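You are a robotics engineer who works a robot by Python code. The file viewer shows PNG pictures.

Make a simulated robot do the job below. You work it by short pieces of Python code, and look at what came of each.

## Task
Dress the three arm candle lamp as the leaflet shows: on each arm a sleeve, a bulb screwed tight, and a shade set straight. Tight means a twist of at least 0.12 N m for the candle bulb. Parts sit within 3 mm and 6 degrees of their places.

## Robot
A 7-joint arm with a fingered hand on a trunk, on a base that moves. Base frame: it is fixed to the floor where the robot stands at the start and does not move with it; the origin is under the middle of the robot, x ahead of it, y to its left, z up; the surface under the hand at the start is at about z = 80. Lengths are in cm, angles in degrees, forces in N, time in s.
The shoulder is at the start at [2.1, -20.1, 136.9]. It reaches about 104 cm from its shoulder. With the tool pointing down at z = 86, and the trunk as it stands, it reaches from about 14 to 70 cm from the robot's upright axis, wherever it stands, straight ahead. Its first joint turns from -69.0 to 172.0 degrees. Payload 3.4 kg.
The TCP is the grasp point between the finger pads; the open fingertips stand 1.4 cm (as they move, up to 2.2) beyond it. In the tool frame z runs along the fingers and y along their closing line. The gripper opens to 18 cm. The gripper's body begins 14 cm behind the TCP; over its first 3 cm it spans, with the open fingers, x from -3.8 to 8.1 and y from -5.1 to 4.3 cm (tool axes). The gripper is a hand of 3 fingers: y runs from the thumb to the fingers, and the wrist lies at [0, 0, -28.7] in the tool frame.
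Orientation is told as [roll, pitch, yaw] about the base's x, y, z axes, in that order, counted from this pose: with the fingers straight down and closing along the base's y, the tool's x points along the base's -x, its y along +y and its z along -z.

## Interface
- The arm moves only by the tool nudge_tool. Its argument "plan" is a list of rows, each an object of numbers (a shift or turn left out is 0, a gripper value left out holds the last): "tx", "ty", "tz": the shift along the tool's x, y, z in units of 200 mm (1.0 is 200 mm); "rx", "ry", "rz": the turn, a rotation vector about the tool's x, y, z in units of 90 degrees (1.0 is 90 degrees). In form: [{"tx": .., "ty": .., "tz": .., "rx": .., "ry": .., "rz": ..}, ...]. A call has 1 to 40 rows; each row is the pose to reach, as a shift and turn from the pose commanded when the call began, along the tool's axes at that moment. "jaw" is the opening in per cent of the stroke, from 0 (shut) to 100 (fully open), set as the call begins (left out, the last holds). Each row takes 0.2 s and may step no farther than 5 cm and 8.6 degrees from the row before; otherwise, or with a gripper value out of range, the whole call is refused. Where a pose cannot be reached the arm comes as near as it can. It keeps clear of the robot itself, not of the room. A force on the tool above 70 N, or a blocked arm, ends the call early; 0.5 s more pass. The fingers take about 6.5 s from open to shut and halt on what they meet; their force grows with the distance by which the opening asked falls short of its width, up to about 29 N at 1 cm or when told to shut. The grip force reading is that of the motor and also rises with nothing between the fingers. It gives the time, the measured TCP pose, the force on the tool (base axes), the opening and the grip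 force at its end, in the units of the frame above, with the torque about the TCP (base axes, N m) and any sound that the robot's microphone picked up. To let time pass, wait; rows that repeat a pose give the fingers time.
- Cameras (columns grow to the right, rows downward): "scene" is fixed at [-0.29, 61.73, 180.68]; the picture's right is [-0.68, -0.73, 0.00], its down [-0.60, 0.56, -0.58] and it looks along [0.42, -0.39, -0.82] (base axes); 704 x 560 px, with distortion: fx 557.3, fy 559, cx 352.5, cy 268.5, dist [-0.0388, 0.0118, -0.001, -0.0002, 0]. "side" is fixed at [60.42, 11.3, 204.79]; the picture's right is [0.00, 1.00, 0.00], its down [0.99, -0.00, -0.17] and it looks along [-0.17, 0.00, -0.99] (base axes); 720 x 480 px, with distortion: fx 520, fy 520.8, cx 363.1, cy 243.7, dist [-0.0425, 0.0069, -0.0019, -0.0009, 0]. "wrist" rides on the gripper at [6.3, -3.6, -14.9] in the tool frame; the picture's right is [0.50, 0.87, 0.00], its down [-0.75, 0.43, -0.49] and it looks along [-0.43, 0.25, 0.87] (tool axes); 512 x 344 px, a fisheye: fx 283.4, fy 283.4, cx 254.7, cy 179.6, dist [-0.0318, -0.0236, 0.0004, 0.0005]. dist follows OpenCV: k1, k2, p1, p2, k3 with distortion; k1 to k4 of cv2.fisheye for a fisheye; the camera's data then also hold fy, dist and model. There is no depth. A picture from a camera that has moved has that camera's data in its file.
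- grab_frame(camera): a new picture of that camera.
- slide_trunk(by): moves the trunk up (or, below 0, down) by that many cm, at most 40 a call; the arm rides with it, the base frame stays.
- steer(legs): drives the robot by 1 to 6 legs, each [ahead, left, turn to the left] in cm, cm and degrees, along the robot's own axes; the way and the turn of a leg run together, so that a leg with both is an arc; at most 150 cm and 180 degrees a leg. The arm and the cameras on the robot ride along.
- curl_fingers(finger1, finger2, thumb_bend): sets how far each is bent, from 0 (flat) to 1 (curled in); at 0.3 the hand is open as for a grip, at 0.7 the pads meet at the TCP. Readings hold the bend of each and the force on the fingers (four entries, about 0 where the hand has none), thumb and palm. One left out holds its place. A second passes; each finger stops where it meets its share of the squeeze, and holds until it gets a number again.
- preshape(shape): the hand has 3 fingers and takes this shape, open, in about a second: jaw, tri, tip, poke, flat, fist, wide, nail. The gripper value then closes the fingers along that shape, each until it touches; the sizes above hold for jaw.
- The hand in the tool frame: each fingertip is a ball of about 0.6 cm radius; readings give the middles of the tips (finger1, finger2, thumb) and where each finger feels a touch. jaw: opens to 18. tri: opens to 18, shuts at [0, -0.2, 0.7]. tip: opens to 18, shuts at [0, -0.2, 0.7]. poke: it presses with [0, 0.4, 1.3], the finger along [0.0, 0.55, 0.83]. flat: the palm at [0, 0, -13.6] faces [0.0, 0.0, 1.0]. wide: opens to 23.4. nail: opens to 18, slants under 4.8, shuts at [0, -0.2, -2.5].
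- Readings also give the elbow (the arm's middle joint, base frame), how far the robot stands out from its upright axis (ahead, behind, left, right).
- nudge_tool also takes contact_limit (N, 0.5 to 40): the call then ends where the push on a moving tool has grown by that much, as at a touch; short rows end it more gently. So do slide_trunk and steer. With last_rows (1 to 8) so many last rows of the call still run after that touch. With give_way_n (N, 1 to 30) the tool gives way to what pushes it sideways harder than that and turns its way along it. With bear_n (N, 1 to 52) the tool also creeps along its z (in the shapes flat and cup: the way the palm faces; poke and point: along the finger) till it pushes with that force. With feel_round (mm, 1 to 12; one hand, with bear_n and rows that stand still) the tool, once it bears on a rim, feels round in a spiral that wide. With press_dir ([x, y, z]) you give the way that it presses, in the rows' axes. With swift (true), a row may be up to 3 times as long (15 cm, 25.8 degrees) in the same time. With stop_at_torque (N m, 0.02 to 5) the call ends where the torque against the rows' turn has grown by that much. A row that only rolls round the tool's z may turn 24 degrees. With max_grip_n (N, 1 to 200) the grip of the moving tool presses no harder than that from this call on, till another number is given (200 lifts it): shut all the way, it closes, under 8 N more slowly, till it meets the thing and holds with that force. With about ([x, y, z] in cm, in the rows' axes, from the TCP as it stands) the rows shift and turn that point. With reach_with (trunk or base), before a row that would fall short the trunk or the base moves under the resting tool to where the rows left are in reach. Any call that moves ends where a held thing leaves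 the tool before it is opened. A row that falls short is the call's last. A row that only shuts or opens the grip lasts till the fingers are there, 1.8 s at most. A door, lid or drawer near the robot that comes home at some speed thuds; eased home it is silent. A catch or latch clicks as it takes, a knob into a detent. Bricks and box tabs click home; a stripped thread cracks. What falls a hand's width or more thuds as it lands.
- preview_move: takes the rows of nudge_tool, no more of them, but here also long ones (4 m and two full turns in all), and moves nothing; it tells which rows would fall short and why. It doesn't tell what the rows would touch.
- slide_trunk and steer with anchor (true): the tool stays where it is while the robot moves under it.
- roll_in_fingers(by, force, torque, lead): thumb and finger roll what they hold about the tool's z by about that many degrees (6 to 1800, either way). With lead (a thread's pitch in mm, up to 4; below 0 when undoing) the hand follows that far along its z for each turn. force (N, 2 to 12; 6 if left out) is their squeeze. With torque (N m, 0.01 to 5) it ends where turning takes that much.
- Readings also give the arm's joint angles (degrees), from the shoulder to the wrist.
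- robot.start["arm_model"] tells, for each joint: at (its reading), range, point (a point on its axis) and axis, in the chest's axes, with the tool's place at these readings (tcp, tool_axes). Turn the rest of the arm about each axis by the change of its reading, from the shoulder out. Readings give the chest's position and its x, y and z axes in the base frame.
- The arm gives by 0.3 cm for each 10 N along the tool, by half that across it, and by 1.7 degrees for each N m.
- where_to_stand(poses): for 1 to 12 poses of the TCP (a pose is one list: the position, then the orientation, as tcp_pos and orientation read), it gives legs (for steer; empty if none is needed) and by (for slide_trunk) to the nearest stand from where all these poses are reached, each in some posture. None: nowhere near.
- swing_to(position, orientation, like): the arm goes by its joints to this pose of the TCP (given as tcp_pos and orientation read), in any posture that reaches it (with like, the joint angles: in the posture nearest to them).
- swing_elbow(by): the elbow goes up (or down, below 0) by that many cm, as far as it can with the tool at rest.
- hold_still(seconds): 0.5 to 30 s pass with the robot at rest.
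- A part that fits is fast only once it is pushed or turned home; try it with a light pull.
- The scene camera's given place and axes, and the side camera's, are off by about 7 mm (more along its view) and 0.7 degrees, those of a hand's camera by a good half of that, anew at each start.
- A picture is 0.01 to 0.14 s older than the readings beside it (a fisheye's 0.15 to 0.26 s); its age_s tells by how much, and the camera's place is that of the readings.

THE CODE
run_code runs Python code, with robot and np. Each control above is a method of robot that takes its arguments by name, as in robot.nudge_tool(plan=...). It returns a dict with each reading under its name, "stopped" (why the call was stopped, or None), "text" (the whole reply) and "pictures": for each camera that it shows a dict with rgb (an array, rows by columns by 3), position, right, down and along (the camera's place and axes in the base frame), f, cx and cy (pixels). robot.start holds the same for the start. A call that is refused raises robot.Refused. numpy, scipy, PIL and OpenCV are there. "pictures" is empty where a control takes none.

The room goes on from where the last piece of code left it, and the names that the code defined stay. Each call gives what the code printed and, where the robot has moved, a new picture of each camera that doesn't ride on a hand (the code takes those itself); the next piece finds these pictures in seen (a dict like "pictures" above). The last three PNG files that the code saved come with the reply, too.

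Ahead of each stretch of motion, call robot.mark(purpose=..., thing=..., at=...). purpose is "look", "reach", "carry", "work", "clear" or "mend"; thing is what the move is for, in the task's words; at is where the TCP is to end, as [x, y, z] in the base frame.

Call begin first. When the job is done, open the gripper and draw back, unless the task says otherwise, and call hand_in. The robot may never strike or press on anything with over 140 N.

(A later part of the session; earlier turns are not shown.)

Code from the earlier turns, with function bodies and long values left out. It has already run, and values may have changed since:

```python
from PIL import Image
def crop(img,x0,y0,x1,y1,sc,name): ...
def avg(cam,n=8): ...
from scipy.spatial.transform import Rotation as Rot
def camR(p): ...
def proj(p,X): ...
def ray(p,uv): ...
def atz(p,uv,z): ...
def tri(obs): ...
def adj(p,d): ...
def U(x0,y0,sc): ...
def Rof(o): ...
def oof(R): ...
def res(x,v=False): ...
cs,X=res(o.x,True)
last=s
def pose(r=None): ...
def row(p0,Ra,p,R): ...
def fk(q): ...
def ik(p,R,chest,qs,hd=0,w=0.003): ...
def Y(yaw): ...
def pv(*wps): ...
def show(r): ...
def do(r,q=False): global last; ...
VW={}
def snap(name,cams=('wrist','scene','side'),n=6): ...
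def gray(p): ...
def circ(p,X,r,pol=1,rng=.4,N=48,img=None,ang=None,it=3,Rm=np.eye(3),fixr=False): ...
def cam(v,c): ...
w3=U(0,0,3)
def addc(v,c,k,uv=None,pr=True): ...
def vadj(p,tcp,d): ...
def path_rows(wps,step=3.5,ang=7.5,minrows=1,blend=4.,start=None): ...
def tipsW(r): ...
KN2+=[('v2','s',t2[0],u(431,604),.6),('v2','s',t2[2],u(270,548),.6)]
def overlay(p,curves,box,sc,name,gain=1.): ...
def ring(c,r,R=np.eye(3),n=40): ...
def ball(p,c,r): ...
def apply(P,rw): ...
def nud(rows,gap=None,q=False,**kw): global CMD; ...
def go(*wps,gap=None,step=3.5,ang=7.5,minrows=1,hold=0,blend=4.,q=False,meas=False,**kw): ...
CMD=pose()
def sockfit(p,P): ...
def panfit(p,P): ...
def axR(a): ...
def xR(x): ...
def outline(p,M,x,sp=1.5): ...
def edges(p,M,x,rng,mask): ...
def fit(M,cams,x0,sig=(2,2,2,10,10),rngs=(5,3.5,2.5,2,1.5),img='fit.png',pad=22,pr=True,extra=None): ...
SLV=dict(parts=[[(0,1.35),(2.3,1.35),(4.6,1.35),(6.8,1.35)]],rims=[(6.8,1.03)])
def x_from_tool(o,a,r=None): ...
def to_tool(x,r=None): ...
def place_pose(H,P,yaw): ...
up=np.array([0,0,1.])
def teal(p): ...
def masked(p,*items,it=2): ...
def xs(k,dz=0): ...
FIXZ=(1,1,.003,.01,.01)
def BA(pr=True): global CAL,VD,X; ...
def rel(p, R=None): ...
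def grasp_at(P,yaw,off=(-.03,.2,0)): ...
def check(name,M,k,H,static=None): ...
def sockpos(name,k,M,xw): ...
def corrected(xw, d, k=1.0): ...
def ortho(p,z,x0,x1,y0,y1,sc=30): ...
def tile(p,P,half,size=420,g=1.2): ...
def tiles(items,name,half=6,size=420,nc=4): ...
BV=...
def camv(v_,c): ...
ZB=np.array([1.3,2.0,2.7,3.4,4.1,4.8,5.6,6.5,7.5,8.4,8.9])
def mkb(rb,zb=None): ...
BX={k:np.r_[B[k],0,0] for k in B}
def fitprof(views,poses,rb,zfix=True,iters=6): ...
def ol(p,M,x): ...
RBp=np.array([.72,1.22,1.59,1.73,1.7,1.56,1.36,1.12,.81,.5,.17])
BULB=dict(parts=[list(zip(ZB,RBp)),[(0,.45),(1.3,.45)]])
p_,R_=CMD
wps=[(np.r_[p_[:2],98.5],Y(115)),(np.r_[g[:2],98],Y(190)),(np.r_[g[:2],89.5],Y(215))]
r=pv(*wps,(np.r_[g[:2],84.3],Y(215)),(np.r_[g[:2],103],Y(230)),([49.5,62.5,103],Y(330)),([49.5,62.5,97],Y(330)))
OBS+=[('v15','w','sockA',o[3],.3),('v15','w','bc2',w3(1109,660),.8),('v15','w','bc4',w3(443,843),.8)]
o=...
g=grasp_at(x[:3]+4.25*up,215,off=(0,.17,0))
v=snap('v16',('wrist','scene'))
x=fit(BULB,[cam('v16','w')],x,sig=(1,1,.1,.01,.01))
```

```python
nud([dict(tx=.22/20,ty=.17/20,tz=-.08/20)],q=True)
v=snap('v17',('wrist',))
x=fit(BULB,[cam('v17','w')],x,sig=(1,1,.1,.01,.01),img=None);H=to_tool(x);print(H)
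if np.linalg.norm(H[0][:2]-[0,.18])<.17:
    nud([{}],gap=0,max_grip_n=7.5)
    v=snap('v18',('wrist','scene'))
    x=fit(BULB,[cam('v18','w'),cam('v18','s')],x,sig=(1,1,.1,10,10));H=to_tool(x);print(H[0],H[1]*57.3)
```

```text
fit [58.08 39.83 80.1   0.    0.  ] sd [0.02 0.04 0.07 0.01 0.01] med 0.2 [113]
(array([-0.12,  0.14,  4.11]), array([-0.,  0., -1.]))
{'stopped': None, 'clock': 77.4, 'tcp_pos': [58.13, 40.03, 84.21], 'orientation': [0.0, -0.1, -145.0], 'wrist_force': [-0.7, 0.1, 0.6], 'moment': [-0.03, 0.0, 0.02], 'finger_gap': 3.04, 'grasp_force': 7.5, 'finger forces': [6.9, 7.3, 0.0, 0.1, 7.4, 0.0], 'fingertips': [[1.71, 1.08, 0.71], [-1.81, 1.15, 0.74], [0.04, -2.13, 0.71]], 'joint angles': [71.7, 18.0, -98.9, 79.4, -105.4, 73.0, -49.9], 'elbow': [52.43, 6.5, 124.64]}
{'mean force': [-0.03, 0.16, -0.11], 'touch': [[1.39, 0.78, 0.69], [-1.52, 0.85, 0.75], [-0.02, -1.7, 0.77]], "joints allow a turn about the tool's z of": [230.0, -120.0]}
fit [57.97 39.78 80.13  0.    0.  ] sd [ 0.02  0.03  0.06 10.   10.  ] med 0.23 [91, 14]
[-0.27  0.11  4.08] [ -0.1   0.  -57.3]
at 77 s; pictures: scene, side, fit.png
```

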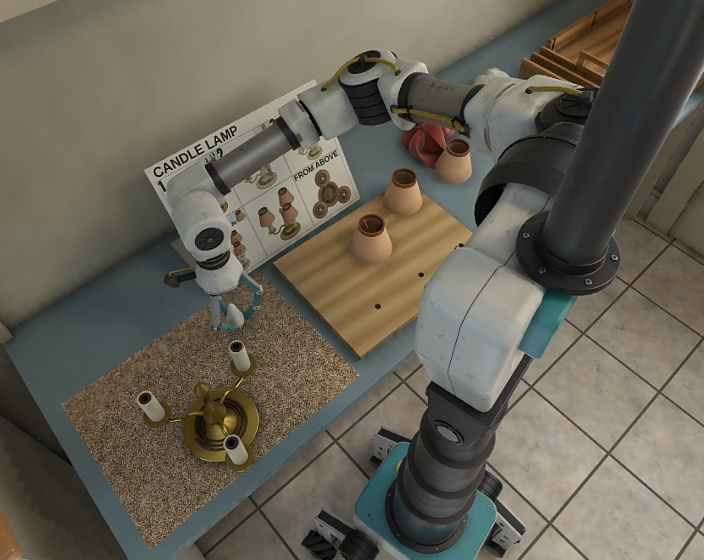

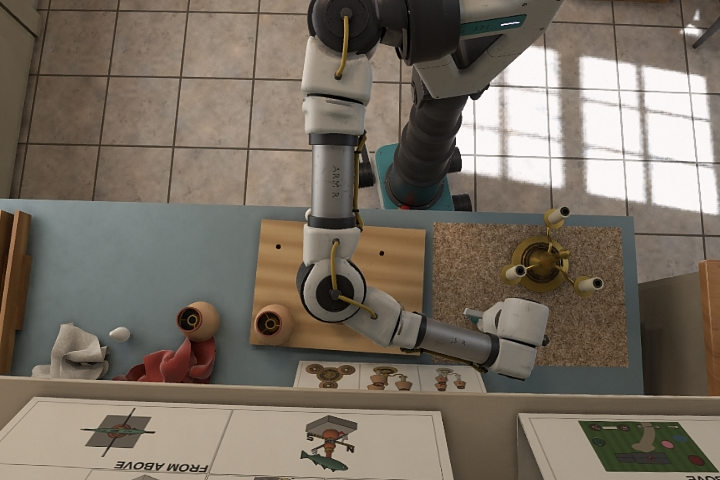

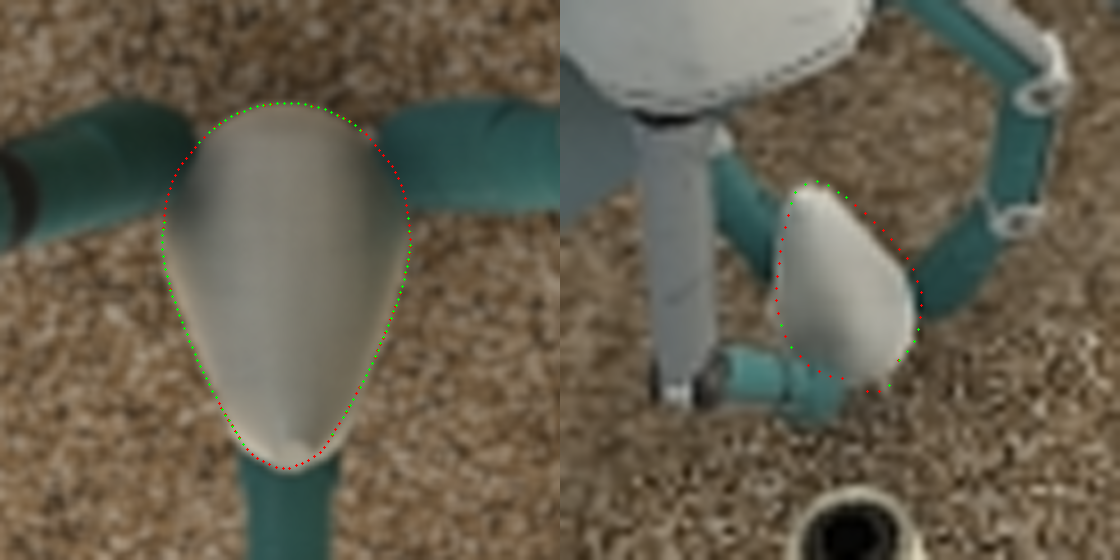

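```python
def axR(a):
    a=np.array(a,float);a/=np.linalg.norm(a);x,y,z=a;k=1/(1+z)
    return np.array([[1-k*x*x,-k*x*y,x],[-k*x*y,1-k*y*y,y],[-x,-y,z]])
ZB=np.array([1.3,2.0,2.7,3.2,3.7,4.2,4.9,5.7,6.6,7.5,8.3,8.75])
RBp=np.interp(ZB,[1.3,2.0,2.7,3.4,4.1,4.8,5.6,6.5,7.5,8.4,8.75],[.72,1.22,1.59,1.73,1.7,1.58,1.41,1.18,.88,.56,.38])
PS={k:BX[k].copy() for k in BX}
views=[(camv(v_,c),k) for v_,c,k in BV]
for v_ in ('v15','v16','v17'):
    PS[v_]=fit(mkb(RBp),[cam(v_,'w')],BX['b1'],sig=(1,1,.03,.01,.01),img=None);views.append((cam(v_,'w'),v_))
RBp=fitprof(views,PS,RBp)
BULB=dict(parts=[list(zip(ZB,RBp)),[(0,.45),(1.3,.45)]])
for v_ in ('v15','v16','v17'): fit(BULB,[cam(v_,'w')],PS[v_],sig=(1,1,.05,10,10),img=None)
x=fit(BULB,[cam('v18','w')],PS['v17'],sig=(1,1,.05,10,10));H=to_tool(x);print(H[0],H[1]*57.3)
fit(BULB,[cam('v18','s')],BX['b1'],sig=(1,1,.05,10,10),img=None)
tiles([(p,PS[k][:3]+4.5*up,[ol(p,BULB,PS[k])]) for p,k in views[-8:]],'a.png',half=4.5)
```

```text
fit [57.88 39.97 80.   -0.   -0.  ] sd [0.02 0.02 0.03 0.01 0.01] med 0.16 [100]
fit [58.03 39.89 79.99  0.    0.  ] sd [0.02 0.02 0.03 0.01 0.01] med 0.32 [116]
fit [58.07 39.81 79.99  0.   -0.  ] sd [0.02 0.02 0.03 0.01 0.01] med 0.27 [115]
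[0.59 1.1  1.54 1.68 1.73 1.71 1.5  1.3  1.11 0.87 0.66 0.35] {'b1': array([57.93, 40.04, 79.84,  0.  ,  0.  ]), 'b2': array([32.14, -0.41, 79.82,  0.  ,  0.  ]), 'b3': array([ 60.41, -44.43,  79.81,   0.  ,   0.  ]), 'v15': array([57.9 , 40.  , 80.01, -0.  , -0.  ]), 'v16': array([58.05, 39.93, 79.97,  0.  ,  0.  ]), 'v17': array([58.11, 39.88, 80.08,  0.  , -0.  ])} 0.1640141771578119
fit [57.92 40.01 80.01 -0.13 -0.13] sd [0.05 0.05 0.05 0.49 0.49] med 0.13 [101]
fit [58.04 39.9  79.96  0.14  0.26] sd [0.04 0.04 0.05 0.47 0.52] med 0.16 [120]
fit [58.1  39.89 80.08  0.07 -0.2 ] sd [0.04 0.05 0.05 0.45 0.64] med 0.19 [118]
fit [57.91 39.87 80.09  0.72 -0.79] sd [0.05 0.05 0.05 0.47 0.68] med 0.13 [86]
[-0.26  0.01  4.13] [  0.04   1.06 -57.29]
fit [57.77 40.17 79.99  1.35 -1.49] sd [0.22 0.24 0.05 2.2  2.23] med 0.12 [26]
at 77 s; pictures: fit.png, a.png
```

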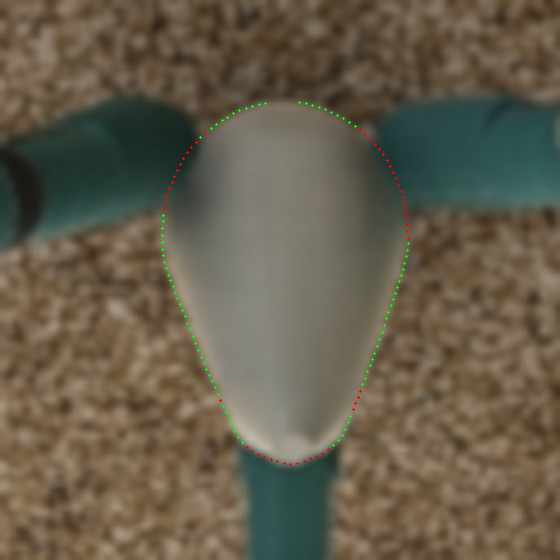

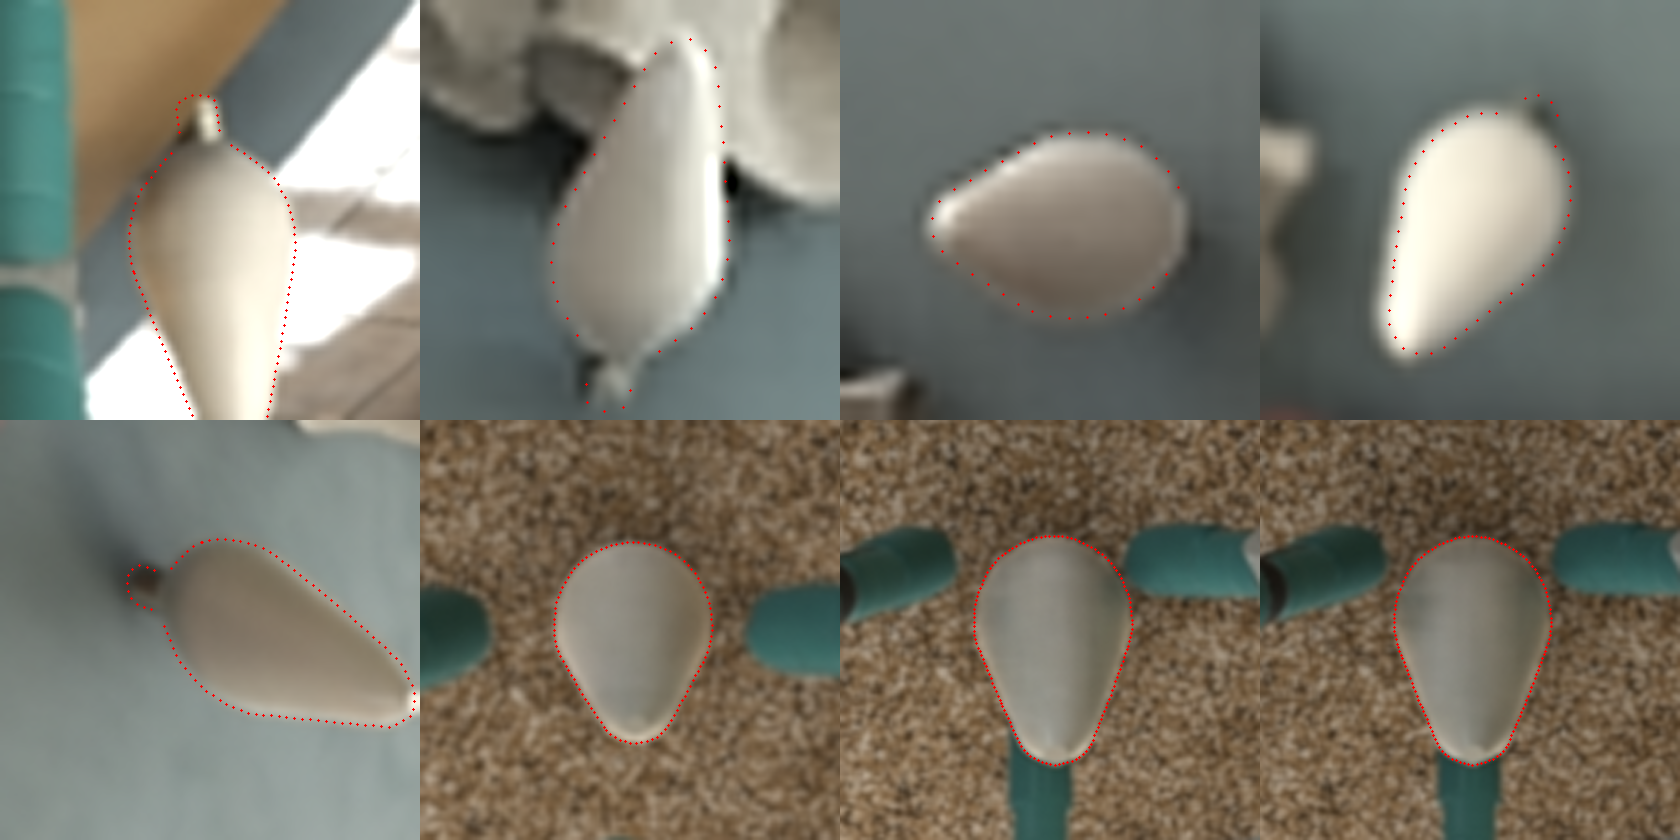

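```python
H=(np.array([-.2,0.0,4.13]),np.array([0,.017,-1]))
pB,RB=place_pose(H,X['sockB']+3.5*up,325)
p_,R_=CMD
wps=[(np.r_[p_[:2],90],Y(215)),(np.r_[p_[:2],103],Y(245)),(pB+2.5*up,Y(320)),(pB,RB)]
r=pv(*wps,(pB-5*up,RB))
if 'every row' in r['text']:
    robot.mark(purpose='carry',thing='bulb',at=[49.5,62.4,98])
    go(*wps,blend=4,step=3,ang=8)
    v=snap('v19')
    xw=fit(BULB,[cam('v19','w')],x_from_tool(*H),sig=(1,1,.06,10,10),img=None);H=to_tool(xw);print(H[0],H[1]*57.3)
    xsn=fit(BULB,[cam('v19','s')],xw,sig=(1,1,.03,10,10),img=None)
    fit(BULB,[cam('v19','w'),cam('v19','s')],xw,sig=(1,1,1,10,10))
    print(sockfit(cam('v19','w'),X['sockB']),sockfit(cam('v19','s'),X['sockB']))
    crop(v['w']['rgb'],0,0,512,344,3,'w.png')
```

```text
every row is in reach

{'stopped': None, 'clock': 81.9, 'tcp_pos': [49.31, 62.29, 101.9], 'orientation': [1.1, 0.0, -35.1], 'wrist_force': [-0.5, 0.4, 0.0], 'moment': [0.01, -0.03, 0.01], 'finger_gap': 3.07, 'grasp_force': 7.8, 'finger forces': [6.8, 7.0, 0.1, 0.0, 7.1, 0.1], 'fingertips': [[1.71, 1.08, 0.71], [-1.82, 1.0, 0.71], [0.04, -2.13, 0.71]], 'joint angles': [85.6, -11.6, -93.5, 65.7, -93.7, 85.0, -147.5], 'elbow': [50.4, 26.33, 133.83]}
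{'touch': [[1.3, 0.82, 0.71], [-1.44, 0.79, 0.71], [0.01, -1.64, 0.69]], "joints allow a turn about the tool's z of": [320.0, -20.0]}
fit [49.24 62.42 97.76  0.15 -0.72] sd [0.05 0.04 0.06 0.77 0.41] med 0.14 [95]
[ 0.13 -0.01  4.14] [ -0.53   0.6  -57.29]
fit [48.97 62.4  97.76  2.45 -0.53] sd [0.14 0.11 0.03 2.26 1.37] med 0.14 [35]
fit [49.23 62.42 97.66  1.03 -0.73] sd [0.06 0.04 0.14 1.21 0.39] med 0.13 [94, 33]
(array([49.53, 62.44, 94.49]), np.float64(0.47962820371147), np.float64(0.05886806598679451), array([252.18, 128.73])) (array([49.53, 62.43, 94.49]), np.float64(0.5619682215280485), np.float64(0.012159939662206524), array([144.19, 397.74]))
at 82 s; pictures: scene, side, fit.png, w.png
```

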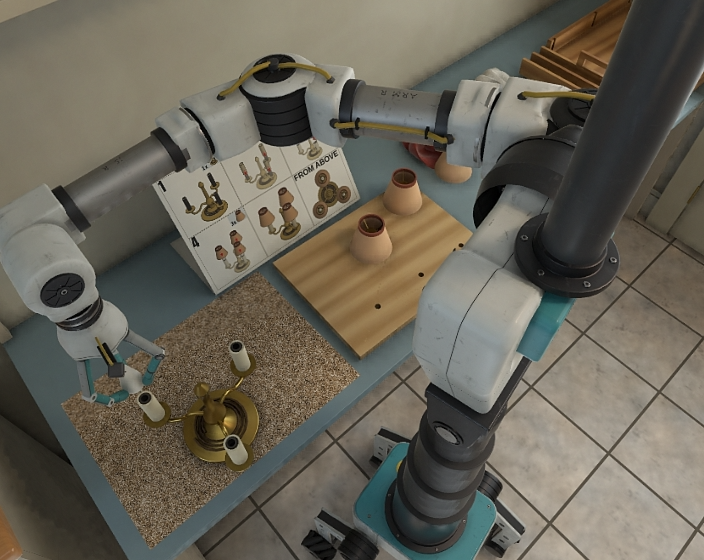

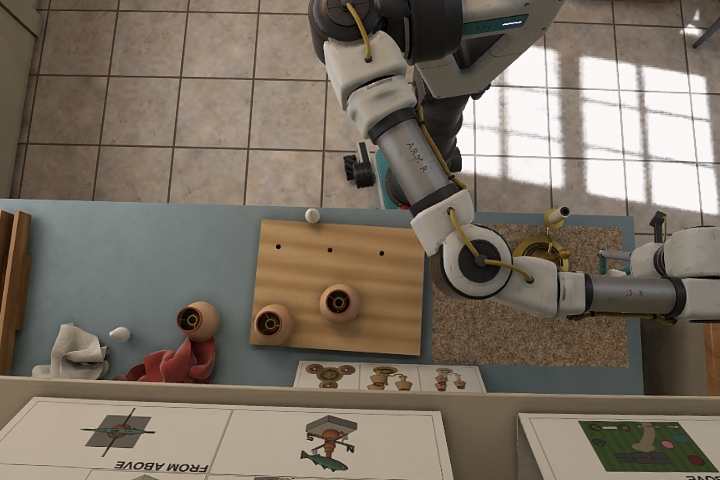

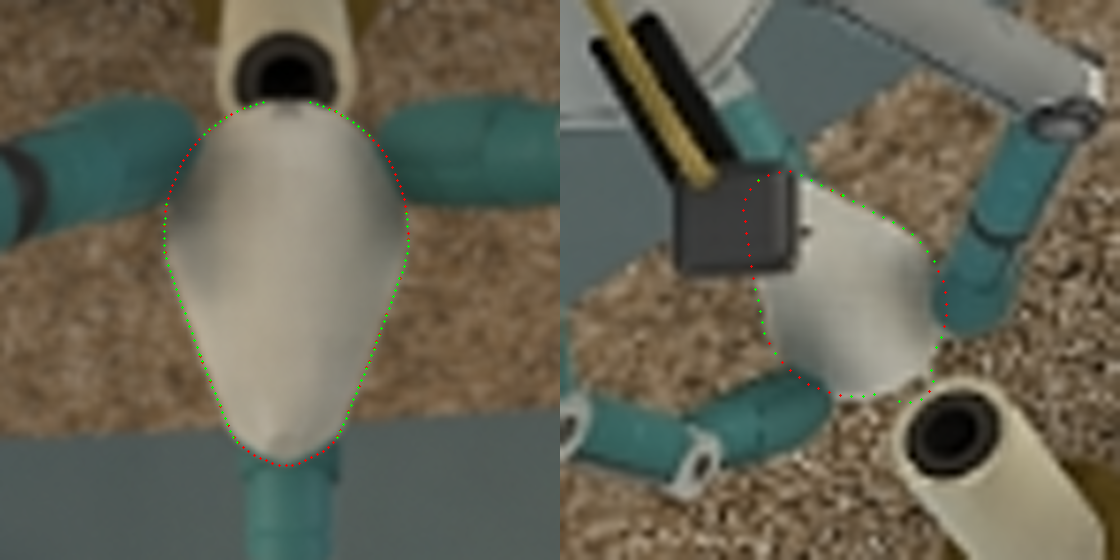

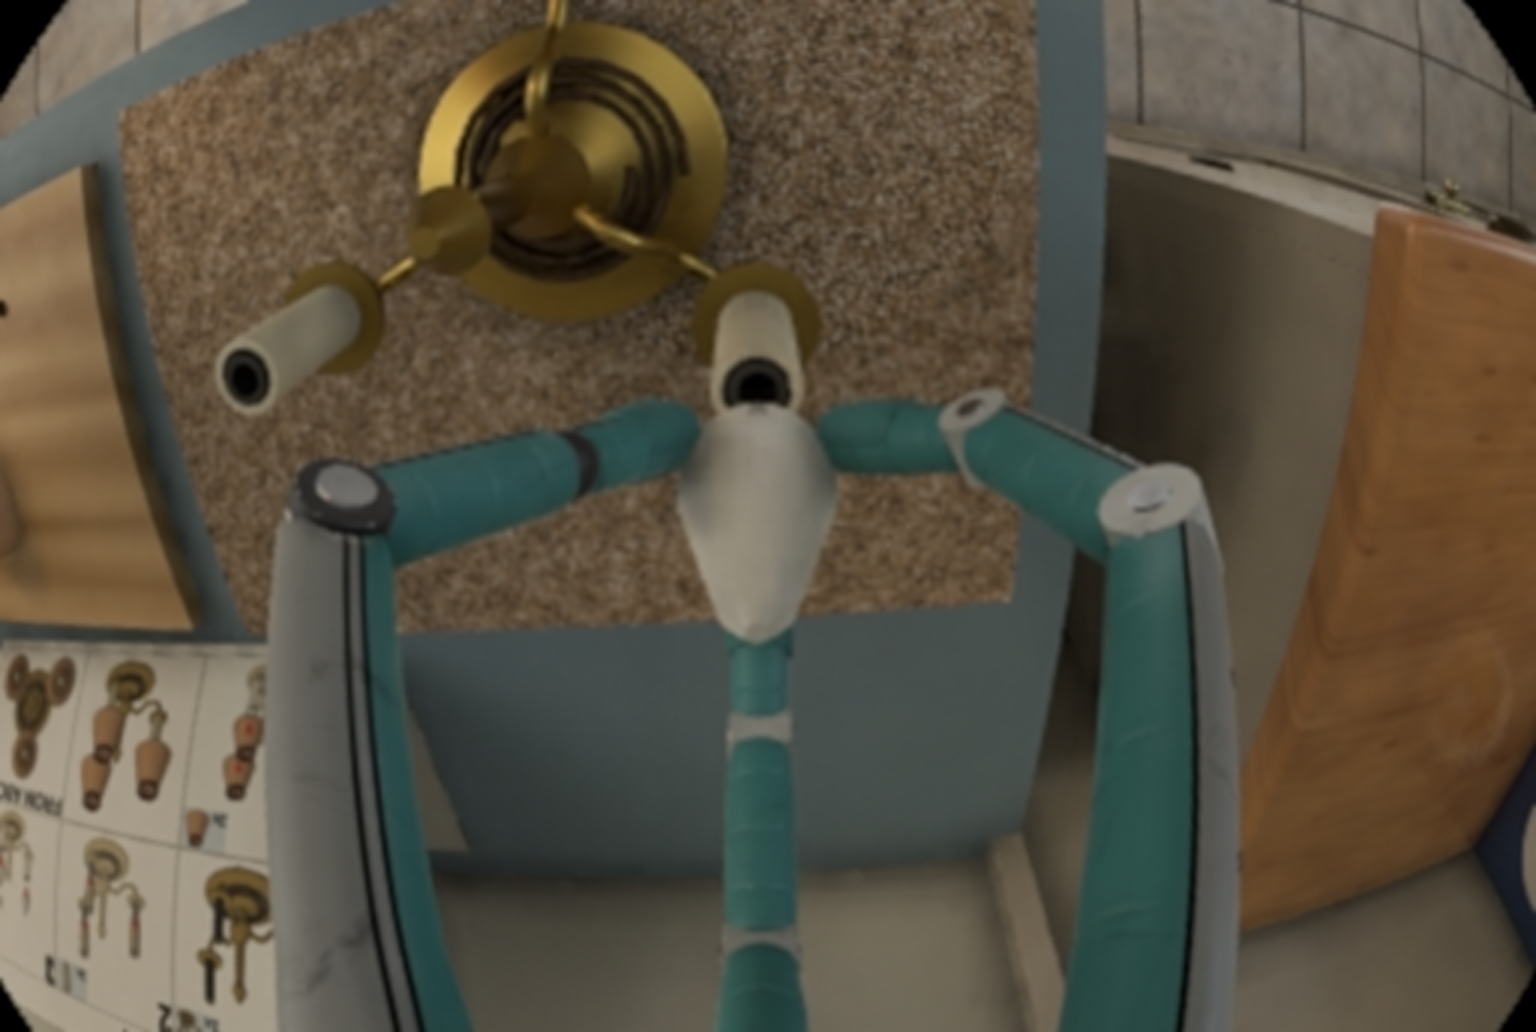

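```python
ims=[]
for v_ in ('v17','v18','v19'):
    p=cam(v_,'w');r=VW[v_]['r'];xx=x_from_tool(*H,r=r)
    ims.append(overlay(p,[ol(p,BULB,xx)]+[ball(p,t,.6) for t in tipsW(r)],(205,115,305,235),5,None,1.3))
Image.fromarray(np.hstack(ims)).save('a.png')
p=masked(cam('v19','w'),(BULB,xw))
TOP=dict(parts=[[(0,.57)]]);fit(TOP,[p],xs('sockB'),sig=FIXZ,rngs=(2,1.5,1.5),img='b.png')
fit(SLV,[p],xs('sockB',-6.85),sig=FIXZ,img=None);print(panfit(p,X['panB']));print(sockfit(p,X['sockA']),X['sockA'],X['sockB'])
```

```text
fit [49.65 62.43 94.49 -0.   -0.  ] sd [0.05 0.05 0.   0.01 0.01] med 0.04 [16]
fit [49.63 62.4  87.64  0.    0.  ] sd [0.02 0.02 0.   0.01 0.01] med 0.18 [90]
(array([49.63, 62.42, 87.37]), np.float64(2.3494626054883443), np.float64(0.04439373010313854), array([251.46, 107.98]))
(array([46.95, 45.69, 94.5 ]), np.float64(0.5479225321300075), np.float64(0.008712469446311207), array([ 81.14, 126.32])) [46.83 45.68 94.5 ] [49.55 62.44 94.49]
at 82 s; pictures: a.png, b.png
```

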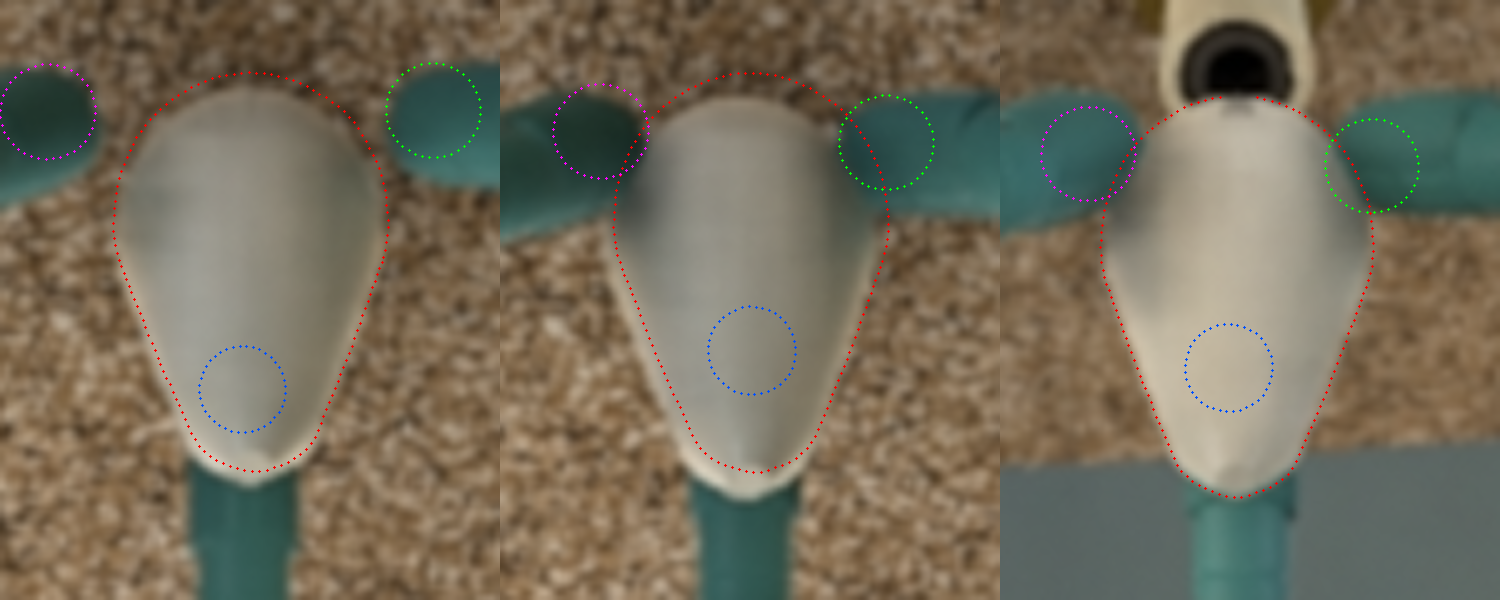

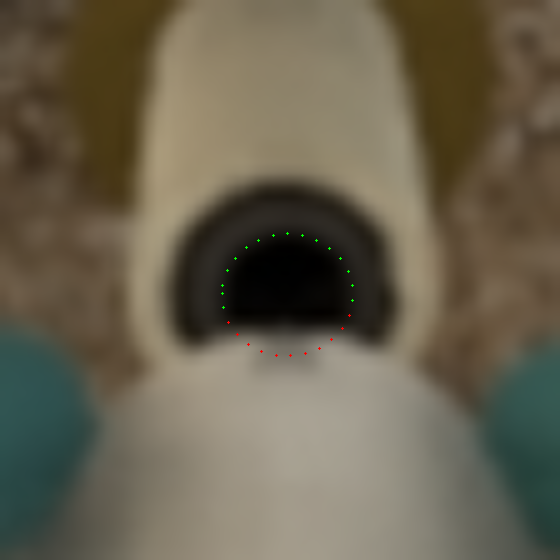

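```python
MT=[];MR=[]
for k,v_ in VW.items():
    p,R=pose(v_['r']);t=R.T@(v_['w']['position']-p);Q=R.T@camR(v_['w']).T;MT.append(t);MR.append(Q)
MRm=Rot.from_matrix(MR).mean().as_matrix();MTm=np.mean(MT,0)
for (k,v_),t,Q in zip(VW.items(),MT,MR):
    p,R=pose(v_['r']);print(k,v_['r']['orientation'][2],t,'world diff',R@(t-MTm),Rot.from_matrix(Q@MRm.T).as_rotvec(degrees=True),VD.get(k,''))
print(MTm)
for i in range(3): print(robot.grab_frame(camera='wrist')['pictures']['wrist']['position'])
print(last['pictures'].keys(),CMD[0],last['tcp_pos'])
```

```text
v0 0.0 [  6.52  -3.64 -14.87] world diff [-0.21 -0.02  0.03] [-0.02  0.07 -0.11] [ 0.03  0.06 -0.02 -0.01 -0.12 -0.11]
v1 80.0 [  6.41  -3.67 -14.92] world diff [ 0.03 -0.12  0.08] [ 0.05  0.08 -0.01] [-0.03 -0.02 -0.01 -0.04  0.01  0.02]
v2 80.0 [  6.46  -3.75 -14.73] world diff [ 0.1  -0.17 -0.1 ] [ 0.01 -0.1   0.03] [-0.    0.07  0.1  -0.    0.03  0.1 ]
v3 80.1 [  6.28  -3.56 -14.79] world diff [-0.06  0.04 -0.05] [0.01 0.03 0.04] [-0.06 -0.04 -0.01  0.   -0.   -0.  ]
v4 80.1 [  6.28  -3.56 -14.79] world diff [-0.06  0.04 -0.05] [ 0.03 -0.    0.05] 
v5 82.1 [  6.23  -3.72 -14.81] world diff [ 0.11  0.06 -0.02] [ 0.02  0.01 -0.01] [-0.07 -0.17 -0.01 -0.08  0.02  0.08]
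v6 115.0 [  6.28  -3.64 -14.85] world diff [0.01 0.03 0.02] [-0.06 -0.04  0.12] [ 0.02 -0.09  0.24 -0.05  0.02 -0.09]
v7 115.0 [  6.36  -3.73 -14.8 ] world diff [ 0.13 -0.01 -0.03] [ 0.03 -0.07  0.14] [-0.04 -0.01  0.02 -0.01  0.01 -0.01]
v8 115.0 [  6.32  -3.64 -14.96] world diff [ 0.02 -0.    0.13] [0.03 0.06 0.12] [-0.03  0.   -0.12  0.08 -0.01  0.01]
v9 114.8 [  6.26  -3.62 -14.83] world diff [-0.01  0.04 -0.01] [-0.07 -0.02 -0.02] [ 0.1  -0.09 -0.12 -0.   -0.02  0.09]
v10 115.0 [  6.23  -3.74 -14.86] world diff [0.08 0.11 0.02] [0.1  0.16 0.09] 
v11 115.0 [  6.31  -3.47 -14.84] world diff [-0.13 -0.07  0.  ] [ 0.07 -0.11  0.  ] [-0.01  0.01  0.01 -0.   -0.   -0.  ]
v12 110.3 [  6.21  -3.67 -14.73] world diff [ 0.02  0.1  -0.11] [-0.12 -0.03  0.1 ] 
v13 115.1 [  6.38  -3.67 -14.58] world diff [ 0.08 -0.05 -0.26] [-0.15 -0.13 -0.  ] 
v14 115.0 [  6.29  -3.4  -14.79] world diff [-0.2  -0.07 -0.04] [-0.09  0.18 -0.02] [ 0.07  0.13  0.01 -0.    0.   -0.  ]
v15 -144.9 [  6.23  -3.68 -14.86] world diff [-0.1   0.01  0.02] [ 0.03 -0.01 -0.1 ] [ 0.01  0.1  -0.01 -0.04 -0.02 -0.07]
v16 -145.0 [  6.33  -3.52 -14.94] world diff [ 0.08 -0.07  0.11] [-0.01  0.02 -0.09] 
v17 -145.0 [  6.12  -3.57 -14.93] world diff [-0.12 -0.14  0.1 ] [-0.01 -0.03 -0.04] 
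v18 -145.0 [  6.14  -3.58 -14.92] world diff [-0.11 -0.13  0.08] [-0.02 -0.1  -0.07] 
v19 -35.1 [  6.46  -3.55 -14.93] world diff [-0.09  0.14  0.1 ] [ 0.16  0.02 -0.24] 
[  6.3   -3.62 -14.84]
[ 41.82  62.86 116.76]
[ 41.82  62.86 116.76]
[ 41.82  62.86 116.76]
dict_keys([]) [ 49.35  62.5  102.12] [49.31, 62.29, 101.9]
at 82 s; pictures: none, as the robot has not moved
```

```python
def unify(v_):
    if v_.get('u') or 'w' not in v_: return
    p,R=pose(v_['r']);w=dict(v_['w']);Rc=camR(w).T@MRm.T
    Rb=Rot.from_matrix([R,Rc]).mean().as_matrix();pb=(p+w['position']-Rc@MTm)/2
    w['position']=pb+Rb@MTm;w['right'],w['down'],w['along']=(Rb@MRm).T
    v_['w']=w;v_['r']=dict(v_['r'],tcp_pos=pb,orientation=oof(Rb));v_['u']=True
for v_ in VW.values(): unify(v_)
def snap(name,cams=('wrist','scene','side'),n=6):
    global last
    VW[name]={c[0] if c!='side' else 'd':avg(c,n) for c in cams}
    VW[name]['r']={k:v for k,v in last.items() if k!='pictures'}
    unify(VW[name]);last=VW[name]['r'];VW[name]['cmd']=CMD
    return VW[name]
last=VW['v19']['r']
t0_=tipsW(VW['v0']['r']);t2_=tipsW(VW['v2']['r'])
KN2=[(a,c,(t0_[i%3] if i<9 else t2_[(0,2)[i-9]]),uv,sg) for i,(a,c,P,uv,sg) in enumerate(KN2)]
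p=cam('v19','w');o=sockfit(p,X['sockA']);OBS.append(('v19','w','sockA',o[3],.2))
xw=fit(BULB,[p],x_from_tool([-.1,0,4.13],[0,0,-1]),sig=(1,1,.06,10,10),img=None);p=masked(p,(BULB,xw))
a=fit(TOP,[p],xs('sockB'),sig=FIXZ,rngs=(2,1.5,1.5),img=None);OBS.append(('v19','w','sockB',proj(p,a[:3])[0],.25))
OBS+=[('v19','w','panB',panfit(p,X['panB'])[3],.4),('v19','w','mat3',w3(1011,601),.8),('v19','w','mat2',w3(119,110),1),('v19','w','bc2',w3(194,630),.8),('v19','w','bc4',w3(81,165),.8)]
VSIG=np.array([.07,.07,.07,.08,.08,.08]);BA()
for v_ in ('v17','v18','v19'):
    r=VW[v_]['r'];xw=fit(BULB,[cam(v_,'w')],x_from_tool([-.1,0,4.2],[0,0,-1],r),sig=(1,1,.06,10,10),img=None,pr=False);H=to_tool(xw,r);print(v_,xw,H[0],H[1]*57.3)
p=masked(cam('v19','w'),(BULB,xw));a=fit(TOP,[p],xs('sockB'),sig=FIXZ,rngs=(2,1.5,1.5),img=None)
xsn=fit(BULB,[cam('v19','s')],xw,sig=(1,1,.03,.3,.3),img=None);print(a-xw,X['sockB']-xsn[:3])
```

```text
fit [49.3  62.36 97.8  -0.34 -0.76] sd [0.05 0.05 0.06 0.72 0.43] med 0.16 [99]
fit [49.7  62.37 94.49 -0.    0.  ] sd [0.05 0.05 0.   0.01 0.01] med 0.05 [16]
v0 s rms 0.22 worst sh3 0.68 
v0 d rms 0.22 worst bc1 0.96 
v0 w rms 0.43 worst bc1 1.47 [ 0.04  0.06 -0.01  0.03 -0.04 -0.04]
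v1 w rms 0.2 worst bc1 0.55 [-0.03 -0.05 -0.01 -0.04  0.01 -0.  ]
v2 w rms 0.23 worst bc1 0.57 [0.04 0.04 0.05 0.02 0.01 0.05]
v3 w rms 0.02 worst sl2 0.03 [-0.07 -0.01  0.01  0.   -0.   -0.  ]
v5 w rms 0.43 worst panC 0.97 [ 0.01 -0.1  -0.03 -0.05 -0.    0.04]
v9 w rms 0.29 worst mat1 0.76 [ 0.07 -0.06 -0.11  0.01 -0.01  0.05]
v6 w rms 0.71 worst bc4 1.64 [-0.02 -0.05  0.2  -0.04  0.01 -0.08]
v8 w rms 0.43 worst mat2 1.29 [-0.    0.02 -0.09  0.04 -0.01 -0.02]
v7 w rms 0.08 worst panA 0.15 [ 0.    0.03 -0.02  0.01  0.01 -0.  ]
v15 w rms 0.21 worst bc2 0.44 [-0.01  0.01  0.   -0.02  0.   -0.04]
v11 w rms 0.03 worst sockC 0.04 [-0.03  0.02  0.02 -0.   -0.   -0.  ]
v14 w rms 0.05 worst sockA 0.06 [-0.    0.07  0.02 -0.    0.   -0.  ]
v19 w rms 0.29 worst mat3 0.67 [ 0.   -0.01  0.02 -0.02  0.01  0.04]
cost 52.841376014424746 {'s': array([ 0.05,  0.35, -0.09, -0.45, -0.03, -0.77]), 'd': array([ 0.18,  0.2 , -0.59, -0.17, -0.12,  0.21]), 'w': array([ 0.08, -0.14, -1.23,  0.12, -0.14, -0.07])} sd w [0.04 0.06 0.08 0.06 0.06 0.06]
bc1 [ 32.6  -13.14  81.68] [0.07 0.07 0.11]
bc2 [65.12 24.95 81.69] [0.06 0.06 0.11]
bc3 [ 62.42 -14.84  81.69] [0.09 0.08 0.11]
bc4 [35.23 26.92 81.69] [0.07 0.07 0.11]
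fin [43.39 54.81 96.42] [0.11 0.09 0.23]
h1 [39.35 -8.73 81.71] [0.04 0.05 0.1 ]
h2 [40.17  3.74 81.7 ] [0.04 0.04 0.1 ]
h3 [40.98 16.22 81.7 ] [0.04 0.05 0.1 ]
mat1 [66.79 28.1  79.88] [0.1  0.09 0.16]
mat2 [32.91 29.21 79.89] [0.1  0.09 0.16]
mat3 [68.21 75.03 79.88] [0.1  0.1  0.16]
panA [46.89 45.65 87.38] [0.04 0.04 0.12]
panB [49.61 62.39 87.38] [0.04 0.04 0.12]
panC [33.78 56.38 87.37] [0.05 0.04 0.12]
sh1 [53.11  6.17 89.36] [0.06 0.06 0.11]
sh2 [57.93 -9.18 89.35] [0.06 0.06 0.11]
sh3 [ 57.06 -27.39  87.68] [0.07 0.07 0.12]
sl1 [51.84 23.03 88.57] [0.04 0.04 0.11]
sl2 [ 42.3  -15.63  86.83] [0.04 0.05 0.1 ]
sl3 [ 69.42 -22.55  86.82] [0.06 0.06 0.1 ]
sockA [46.89 45.65 94.51] [0.03 0.03 0.11]
sockB [49.62 62.39 94.51] [0.04 0.04 0.11]
sockC [33.77 56.38 94.51] [0.04 0.04 0.11]
v17 [58.22 40.04 80.06  0.11 -0.23] [0.21 0.02 4.2 ] [ -0.26   0.26 -57.3 ]
v18 [58.03 40.02 80.07  0.73 -0.85] [ 0.02 -0.07  4.19] [ -0.05   1.12 -57.29]
v19 [49.22 62.38 97.74  0.13 -0.74] [ 0.04 -0.07  4.2 ] [ -0.52   0.49 -57.3 ]
fit [49.61 62.39 94.51 -0.   -0.  ] sd [0.05 0.05 0.   0.01 0.01] med 0.05 [16]
fit [49.21 62.36 97.74  0.15 -0.76] sd [0.09 0.05 0.03 0.3  0.29] med 0.16 [32]
[ 0.39  0.01 -3.22 -0.13  0.74] [ 0.41  0.03 -3.22]
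at 82 s; pictures: none, as the robot has not moved
```

```python
p_,R_=corrected(xw,(.4,.02),k=.8)
go((p_-1.5*up,R_),(p_-2.75*up,R_),step=1,blend=.5)
def bcheck(name,k,H,img='fit.png'):
    v=snap(name,('wrist','scene'))
    xw=fit(BULB,[cam(name,'w')],x_from_tool(*H),sig=(1,1,.06,10,10),img=None,pr=False);Hn=to_tool(xw);print('bulb',xw,'in hand',Hn[0],Hn[1]*57.3)
    xsn=fit(BULB,[cam(name,'s')],xw,sig=(1,1,.03,.3,.3),img=None,pr=False)
    p=masked(cam(name,'w'),(BULB,xw));a=fit(dict(parts=SLV['parts']),[p],xs('sock'+k,-6.85),sig=FIXZ,img=None,pr=False);b=panfit(p,X['pan'+k])
    print('sleeve-bulb',(a-xw)[:2],'pan-bulb',(b[0]-xw[:3])[:2],'world',(X['sock'+k]-xw[:3]),'scene',(X['sock'+k]-xsn[:3])[:2])
    if img: tiles([(cam(name,c),xw[:3]+2*up,[ol(cam(name,c),BULB,xw),ol(cam(name,c),SLV,xs('sock'+k,-6.85))]) for c in 'ws'],img,half=6,size=600,nc=2)
    return xw,Hn
xw,H=bcheck('v20','B',H)
```

```text
{'stopped': None, 'clock': 83.4, 'tcp_pos': [49.69, 62.52, 99.29], 'orientation': [0.5, -0.4, -35.1], 'wrist_force': [-0.3, 0.5, 0.5], 'moment': [-0.01, 0.03, 0.02], 'finger_gap': 3.07, 'grasp_force': 8.0, 'finger forces': [6.8, 7.0, 0.0, 0.1, 7.0, 0.0], 'fingertips': [[1.71, 1.08, 0.71], [-1.82, 1.0, 0.71], [0.04, -2.13, 0.71]], 'joint angles': [83.6, -12.6, -95.2, 62.9, -94.7, 83.6, -148.8], 'elbow': [49.89, 27.25, 132.45]}
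{'touch': [[1.37, 0.78, 0.76], [-1.51, 0.81, 0.7], [-0.02, -1.77, 0.7]], "joints allow a turn about the tool's z of": [320.0, -20.0]}
bulb [49.66 62.5  95.05 -0.05 -0.  ] in hand [ 0.04 -0.08  4.2 ] [ -0.39   0.42 -57.3 ]
sleeve-bulb [-0.07 -0.09] pan-bulb [-0.03 -0.09] world [-0.05 -0.12 -0.54] scene [-0.06 -0.04]
at 83 s; pictures: scene, side, fit.png
```

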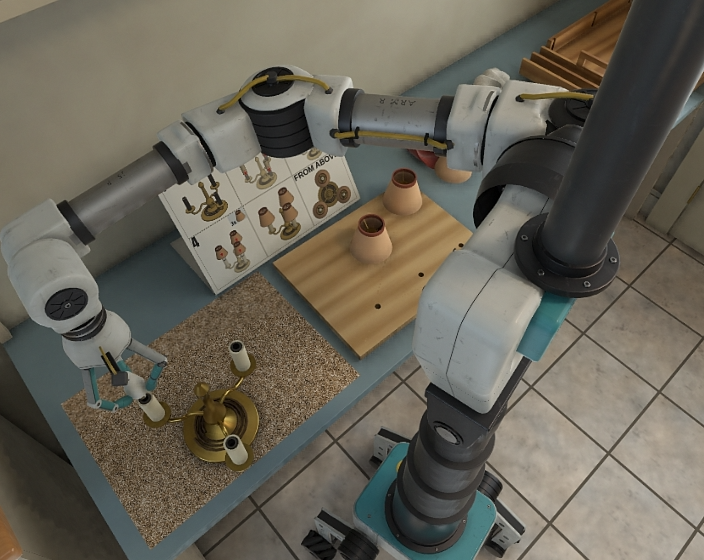

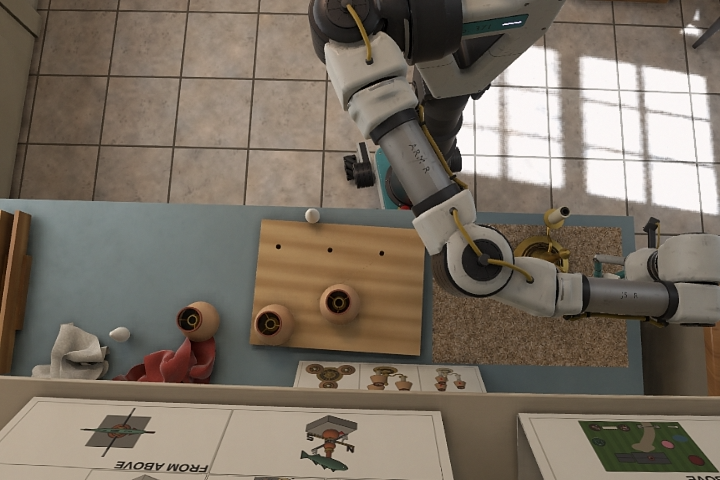

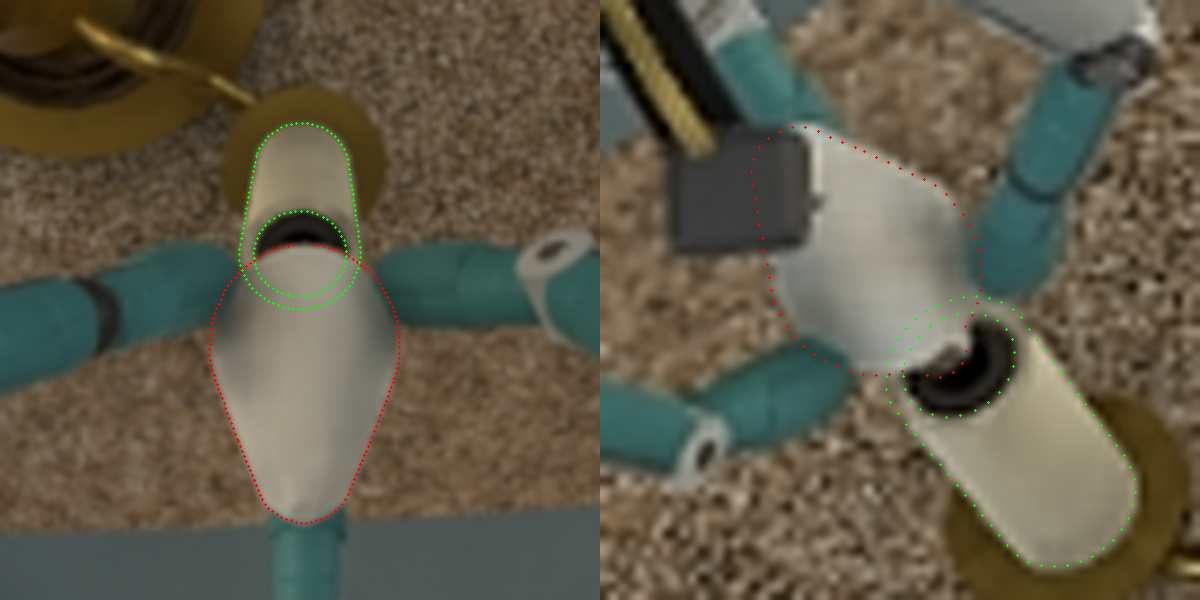

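```python
p_,R_=corrected(xw,(-.05,-.08),k=0)
go((p_-.2*up,R_),(p_-2.0*up,R_),step=.15,blend=.05,contact_limit=2.5)
xw,H=bcheck('v21','B',H)
```

```text
{'stopped': "stopped in row 13: the force on the tool changed by as much as was asked; the commanded pose now lies on the row's line, as far along as the tool got", 'clock': 86.6, 'tcp_pos': [49.62, 62.6, 97.88], 'orientation': [0.4, -0.3, -35.0], 'wrist_force': [0.7, 1.4, 0.9], 'moment': [0.01, 0.01, 0.0], 'finger_gap': 3.07, 'grasp_force': 7.3, 'finger forces': [7.3, 7.6, 0.1, 0.0, 7.4, 0.0], 'fingertips': [[1.71, 1.08, 0.71], [-1.82, 1.0, 0.71], [0.04, -2.13, 0.71]], 'joint angles': [82.5, -12.6, -96.0, 62.7, -95.3, 82.6, -148.9], 'elbow': [49.94, 26.97, 131.26]}
{'touch': [[1.44, 0.79, 0.69], [-1.46, 0.84, 0.77], [0.0, -1.71, 0.71]], "joints allow a turn about the tool's z of": [320.0, -20.0], 'stopped in row 13': "the force on the tool changed by as much as was asked; the commanded pose now lies on the row's line, as far along as the tool got"}
CMD reset
bulb [49.56 62.54 93.69  0.67 -0.04] in hand [ 0.07 -0.06  4.2 ] [ -0.88   0.8  -57.29]
sleeve-bulb [-0.01 -0.04] pan-bulb [ 0.03 -0.04] world [ 0.05 -0.15  0.82] scene [ 0.01 -0.03]
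at 87 s; pictures: scene, side, fit.png
```

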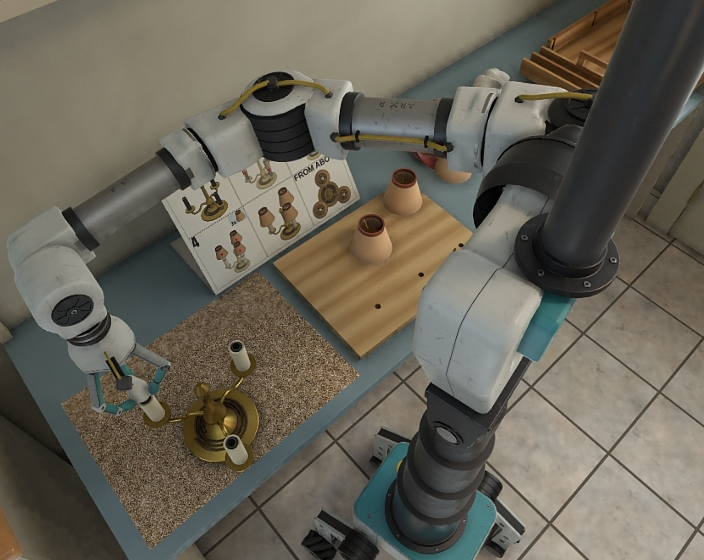

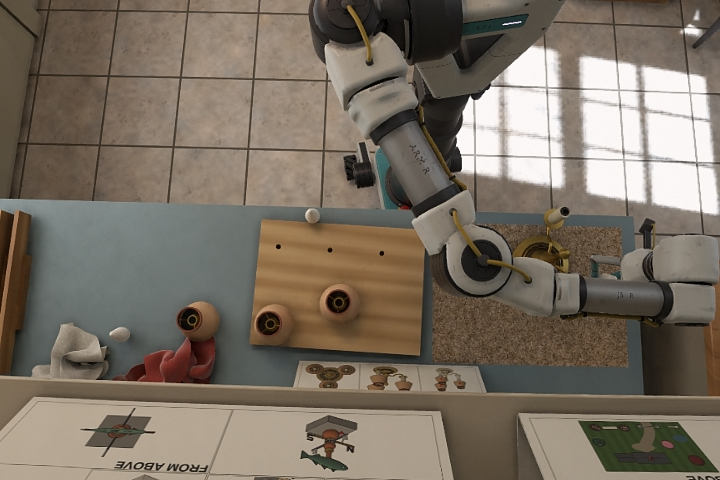

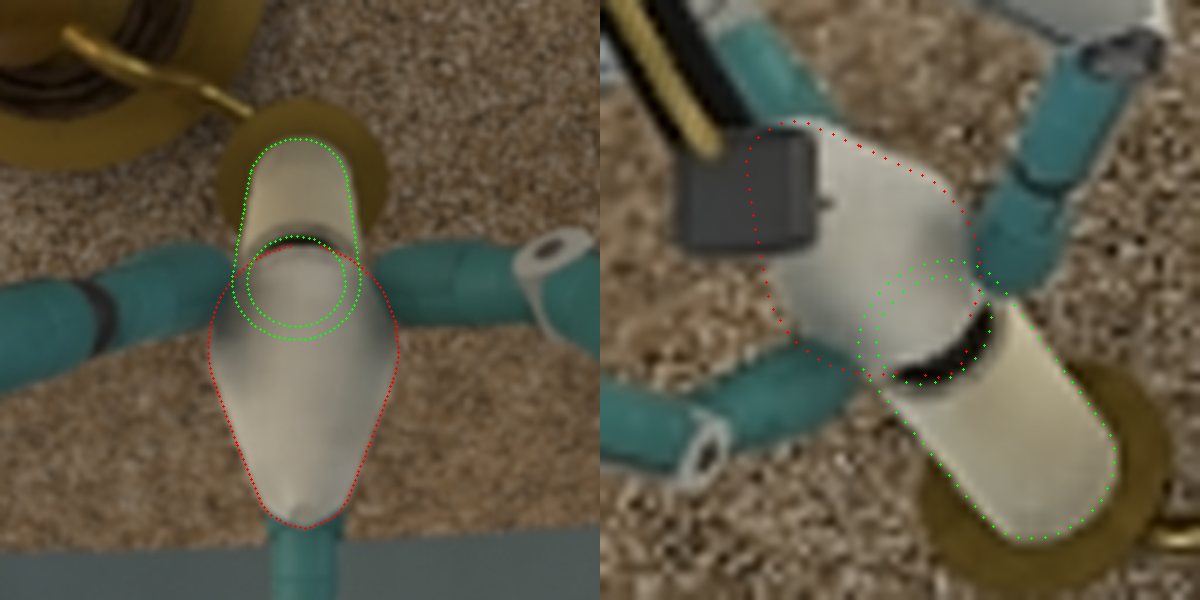

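```python
def turn_rows(deg,per,c_tool=(0,0,0),lead=0.):
    p0,Ra=CMD;c=p0+Ra@np.array(c_tool);N=int(np.ceil(abs(deg)/per));rows=[]
    ax=Ra.T@(-up)
    for i in range(1,N+1):
        a=deg*i/N;Q=Rot.from_rotvec(-up*a,degrees=True).as_matrix()
        t=Ra.T@(c+Q@(p0-c)-up*lead*a/360-p0)/20;rv=ax*a/90
        rows.append(dict(tx=float(t[0]),ty=float(t[1]),tz=float(t[2]),rx=float(rv[0]),ry=float(rv[1]),rz=float(rv[2])))
    return rows
robot.mark(purpose='work',thing='bulb',at=[49.6,62.5,97.5])
nud(turn_rows(300,8.4),bear_n=2.5,stop_at_torque=.08)
print(last['text'][-400:])
xw,H=bcheck('v22','B',H)
```

```text
{'stopped': None, 'clock': 94.5, 'tcp_pos': [49.58, 62.46, 97.69], 'orientation': [0.3, -0.7, 25.2], 'wrist_force': [-2.0, 1.8, 2.0], 'moment': [-0.06, 0.04, 0.01], 'finger_gap': 3.08, 'grasp_force': 7.8, 'finger forces': [7.2, 8.2, 0.0, 0.1, 6.9, 0.0], 'fingertips': [[1.71, 1.08, 0.71], [-1.82, 1.0, 0.71], [0.04, -2.13, 0.71]], 'joint angles': [77.7, -11.9, -89.4, 63.3, -102.8, 86.8, 150.3], 'elbow': [49.64, 26.71, 128.95]}
{'touch': [[1.38, 0.81, 0.71], [-1.47, 0.72, 0.71], [0.01, -1.68, 0.72]], "joints allow a turn about the tool's z of": [20.0, -320.0]}
CMD reset
]
joint angles: [77.7, -11.9, -89.4, 63.3, -102.8, 86.8, 150.3]
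elbow: [49.64, 26.71, 128.95]
joints allow a turn about the tool's z of: [20.0, -320.0]
trunk travel left (down, up): [-47.4, 6.8]
robot x, y, heading: [10.6, 28.99, 9.9]
stands out: [55.0, 26.6, 31.9, 27.1]
chest position: [10.88, 28.87, 136.89]
chest axes: [[0.9848, 0.1736, -0.0051], [-0.1736, 0.9848, 0.0003], [0.0051, 0.0006, 1.0]]
bulb [49.52 62.35 93.49 -0.04  0.2 ] in hand [ 0.05 -0.04  4.2 ] [ -0.7    0.48 -57.29]
sleeve-bulb [-0.   -0.08] pan-bulb [-0.01 -0.05] world [0.1  0.04 1.02] scene [0.03 0.02]
at 94 s; pictures: scene, side, fit.png
```

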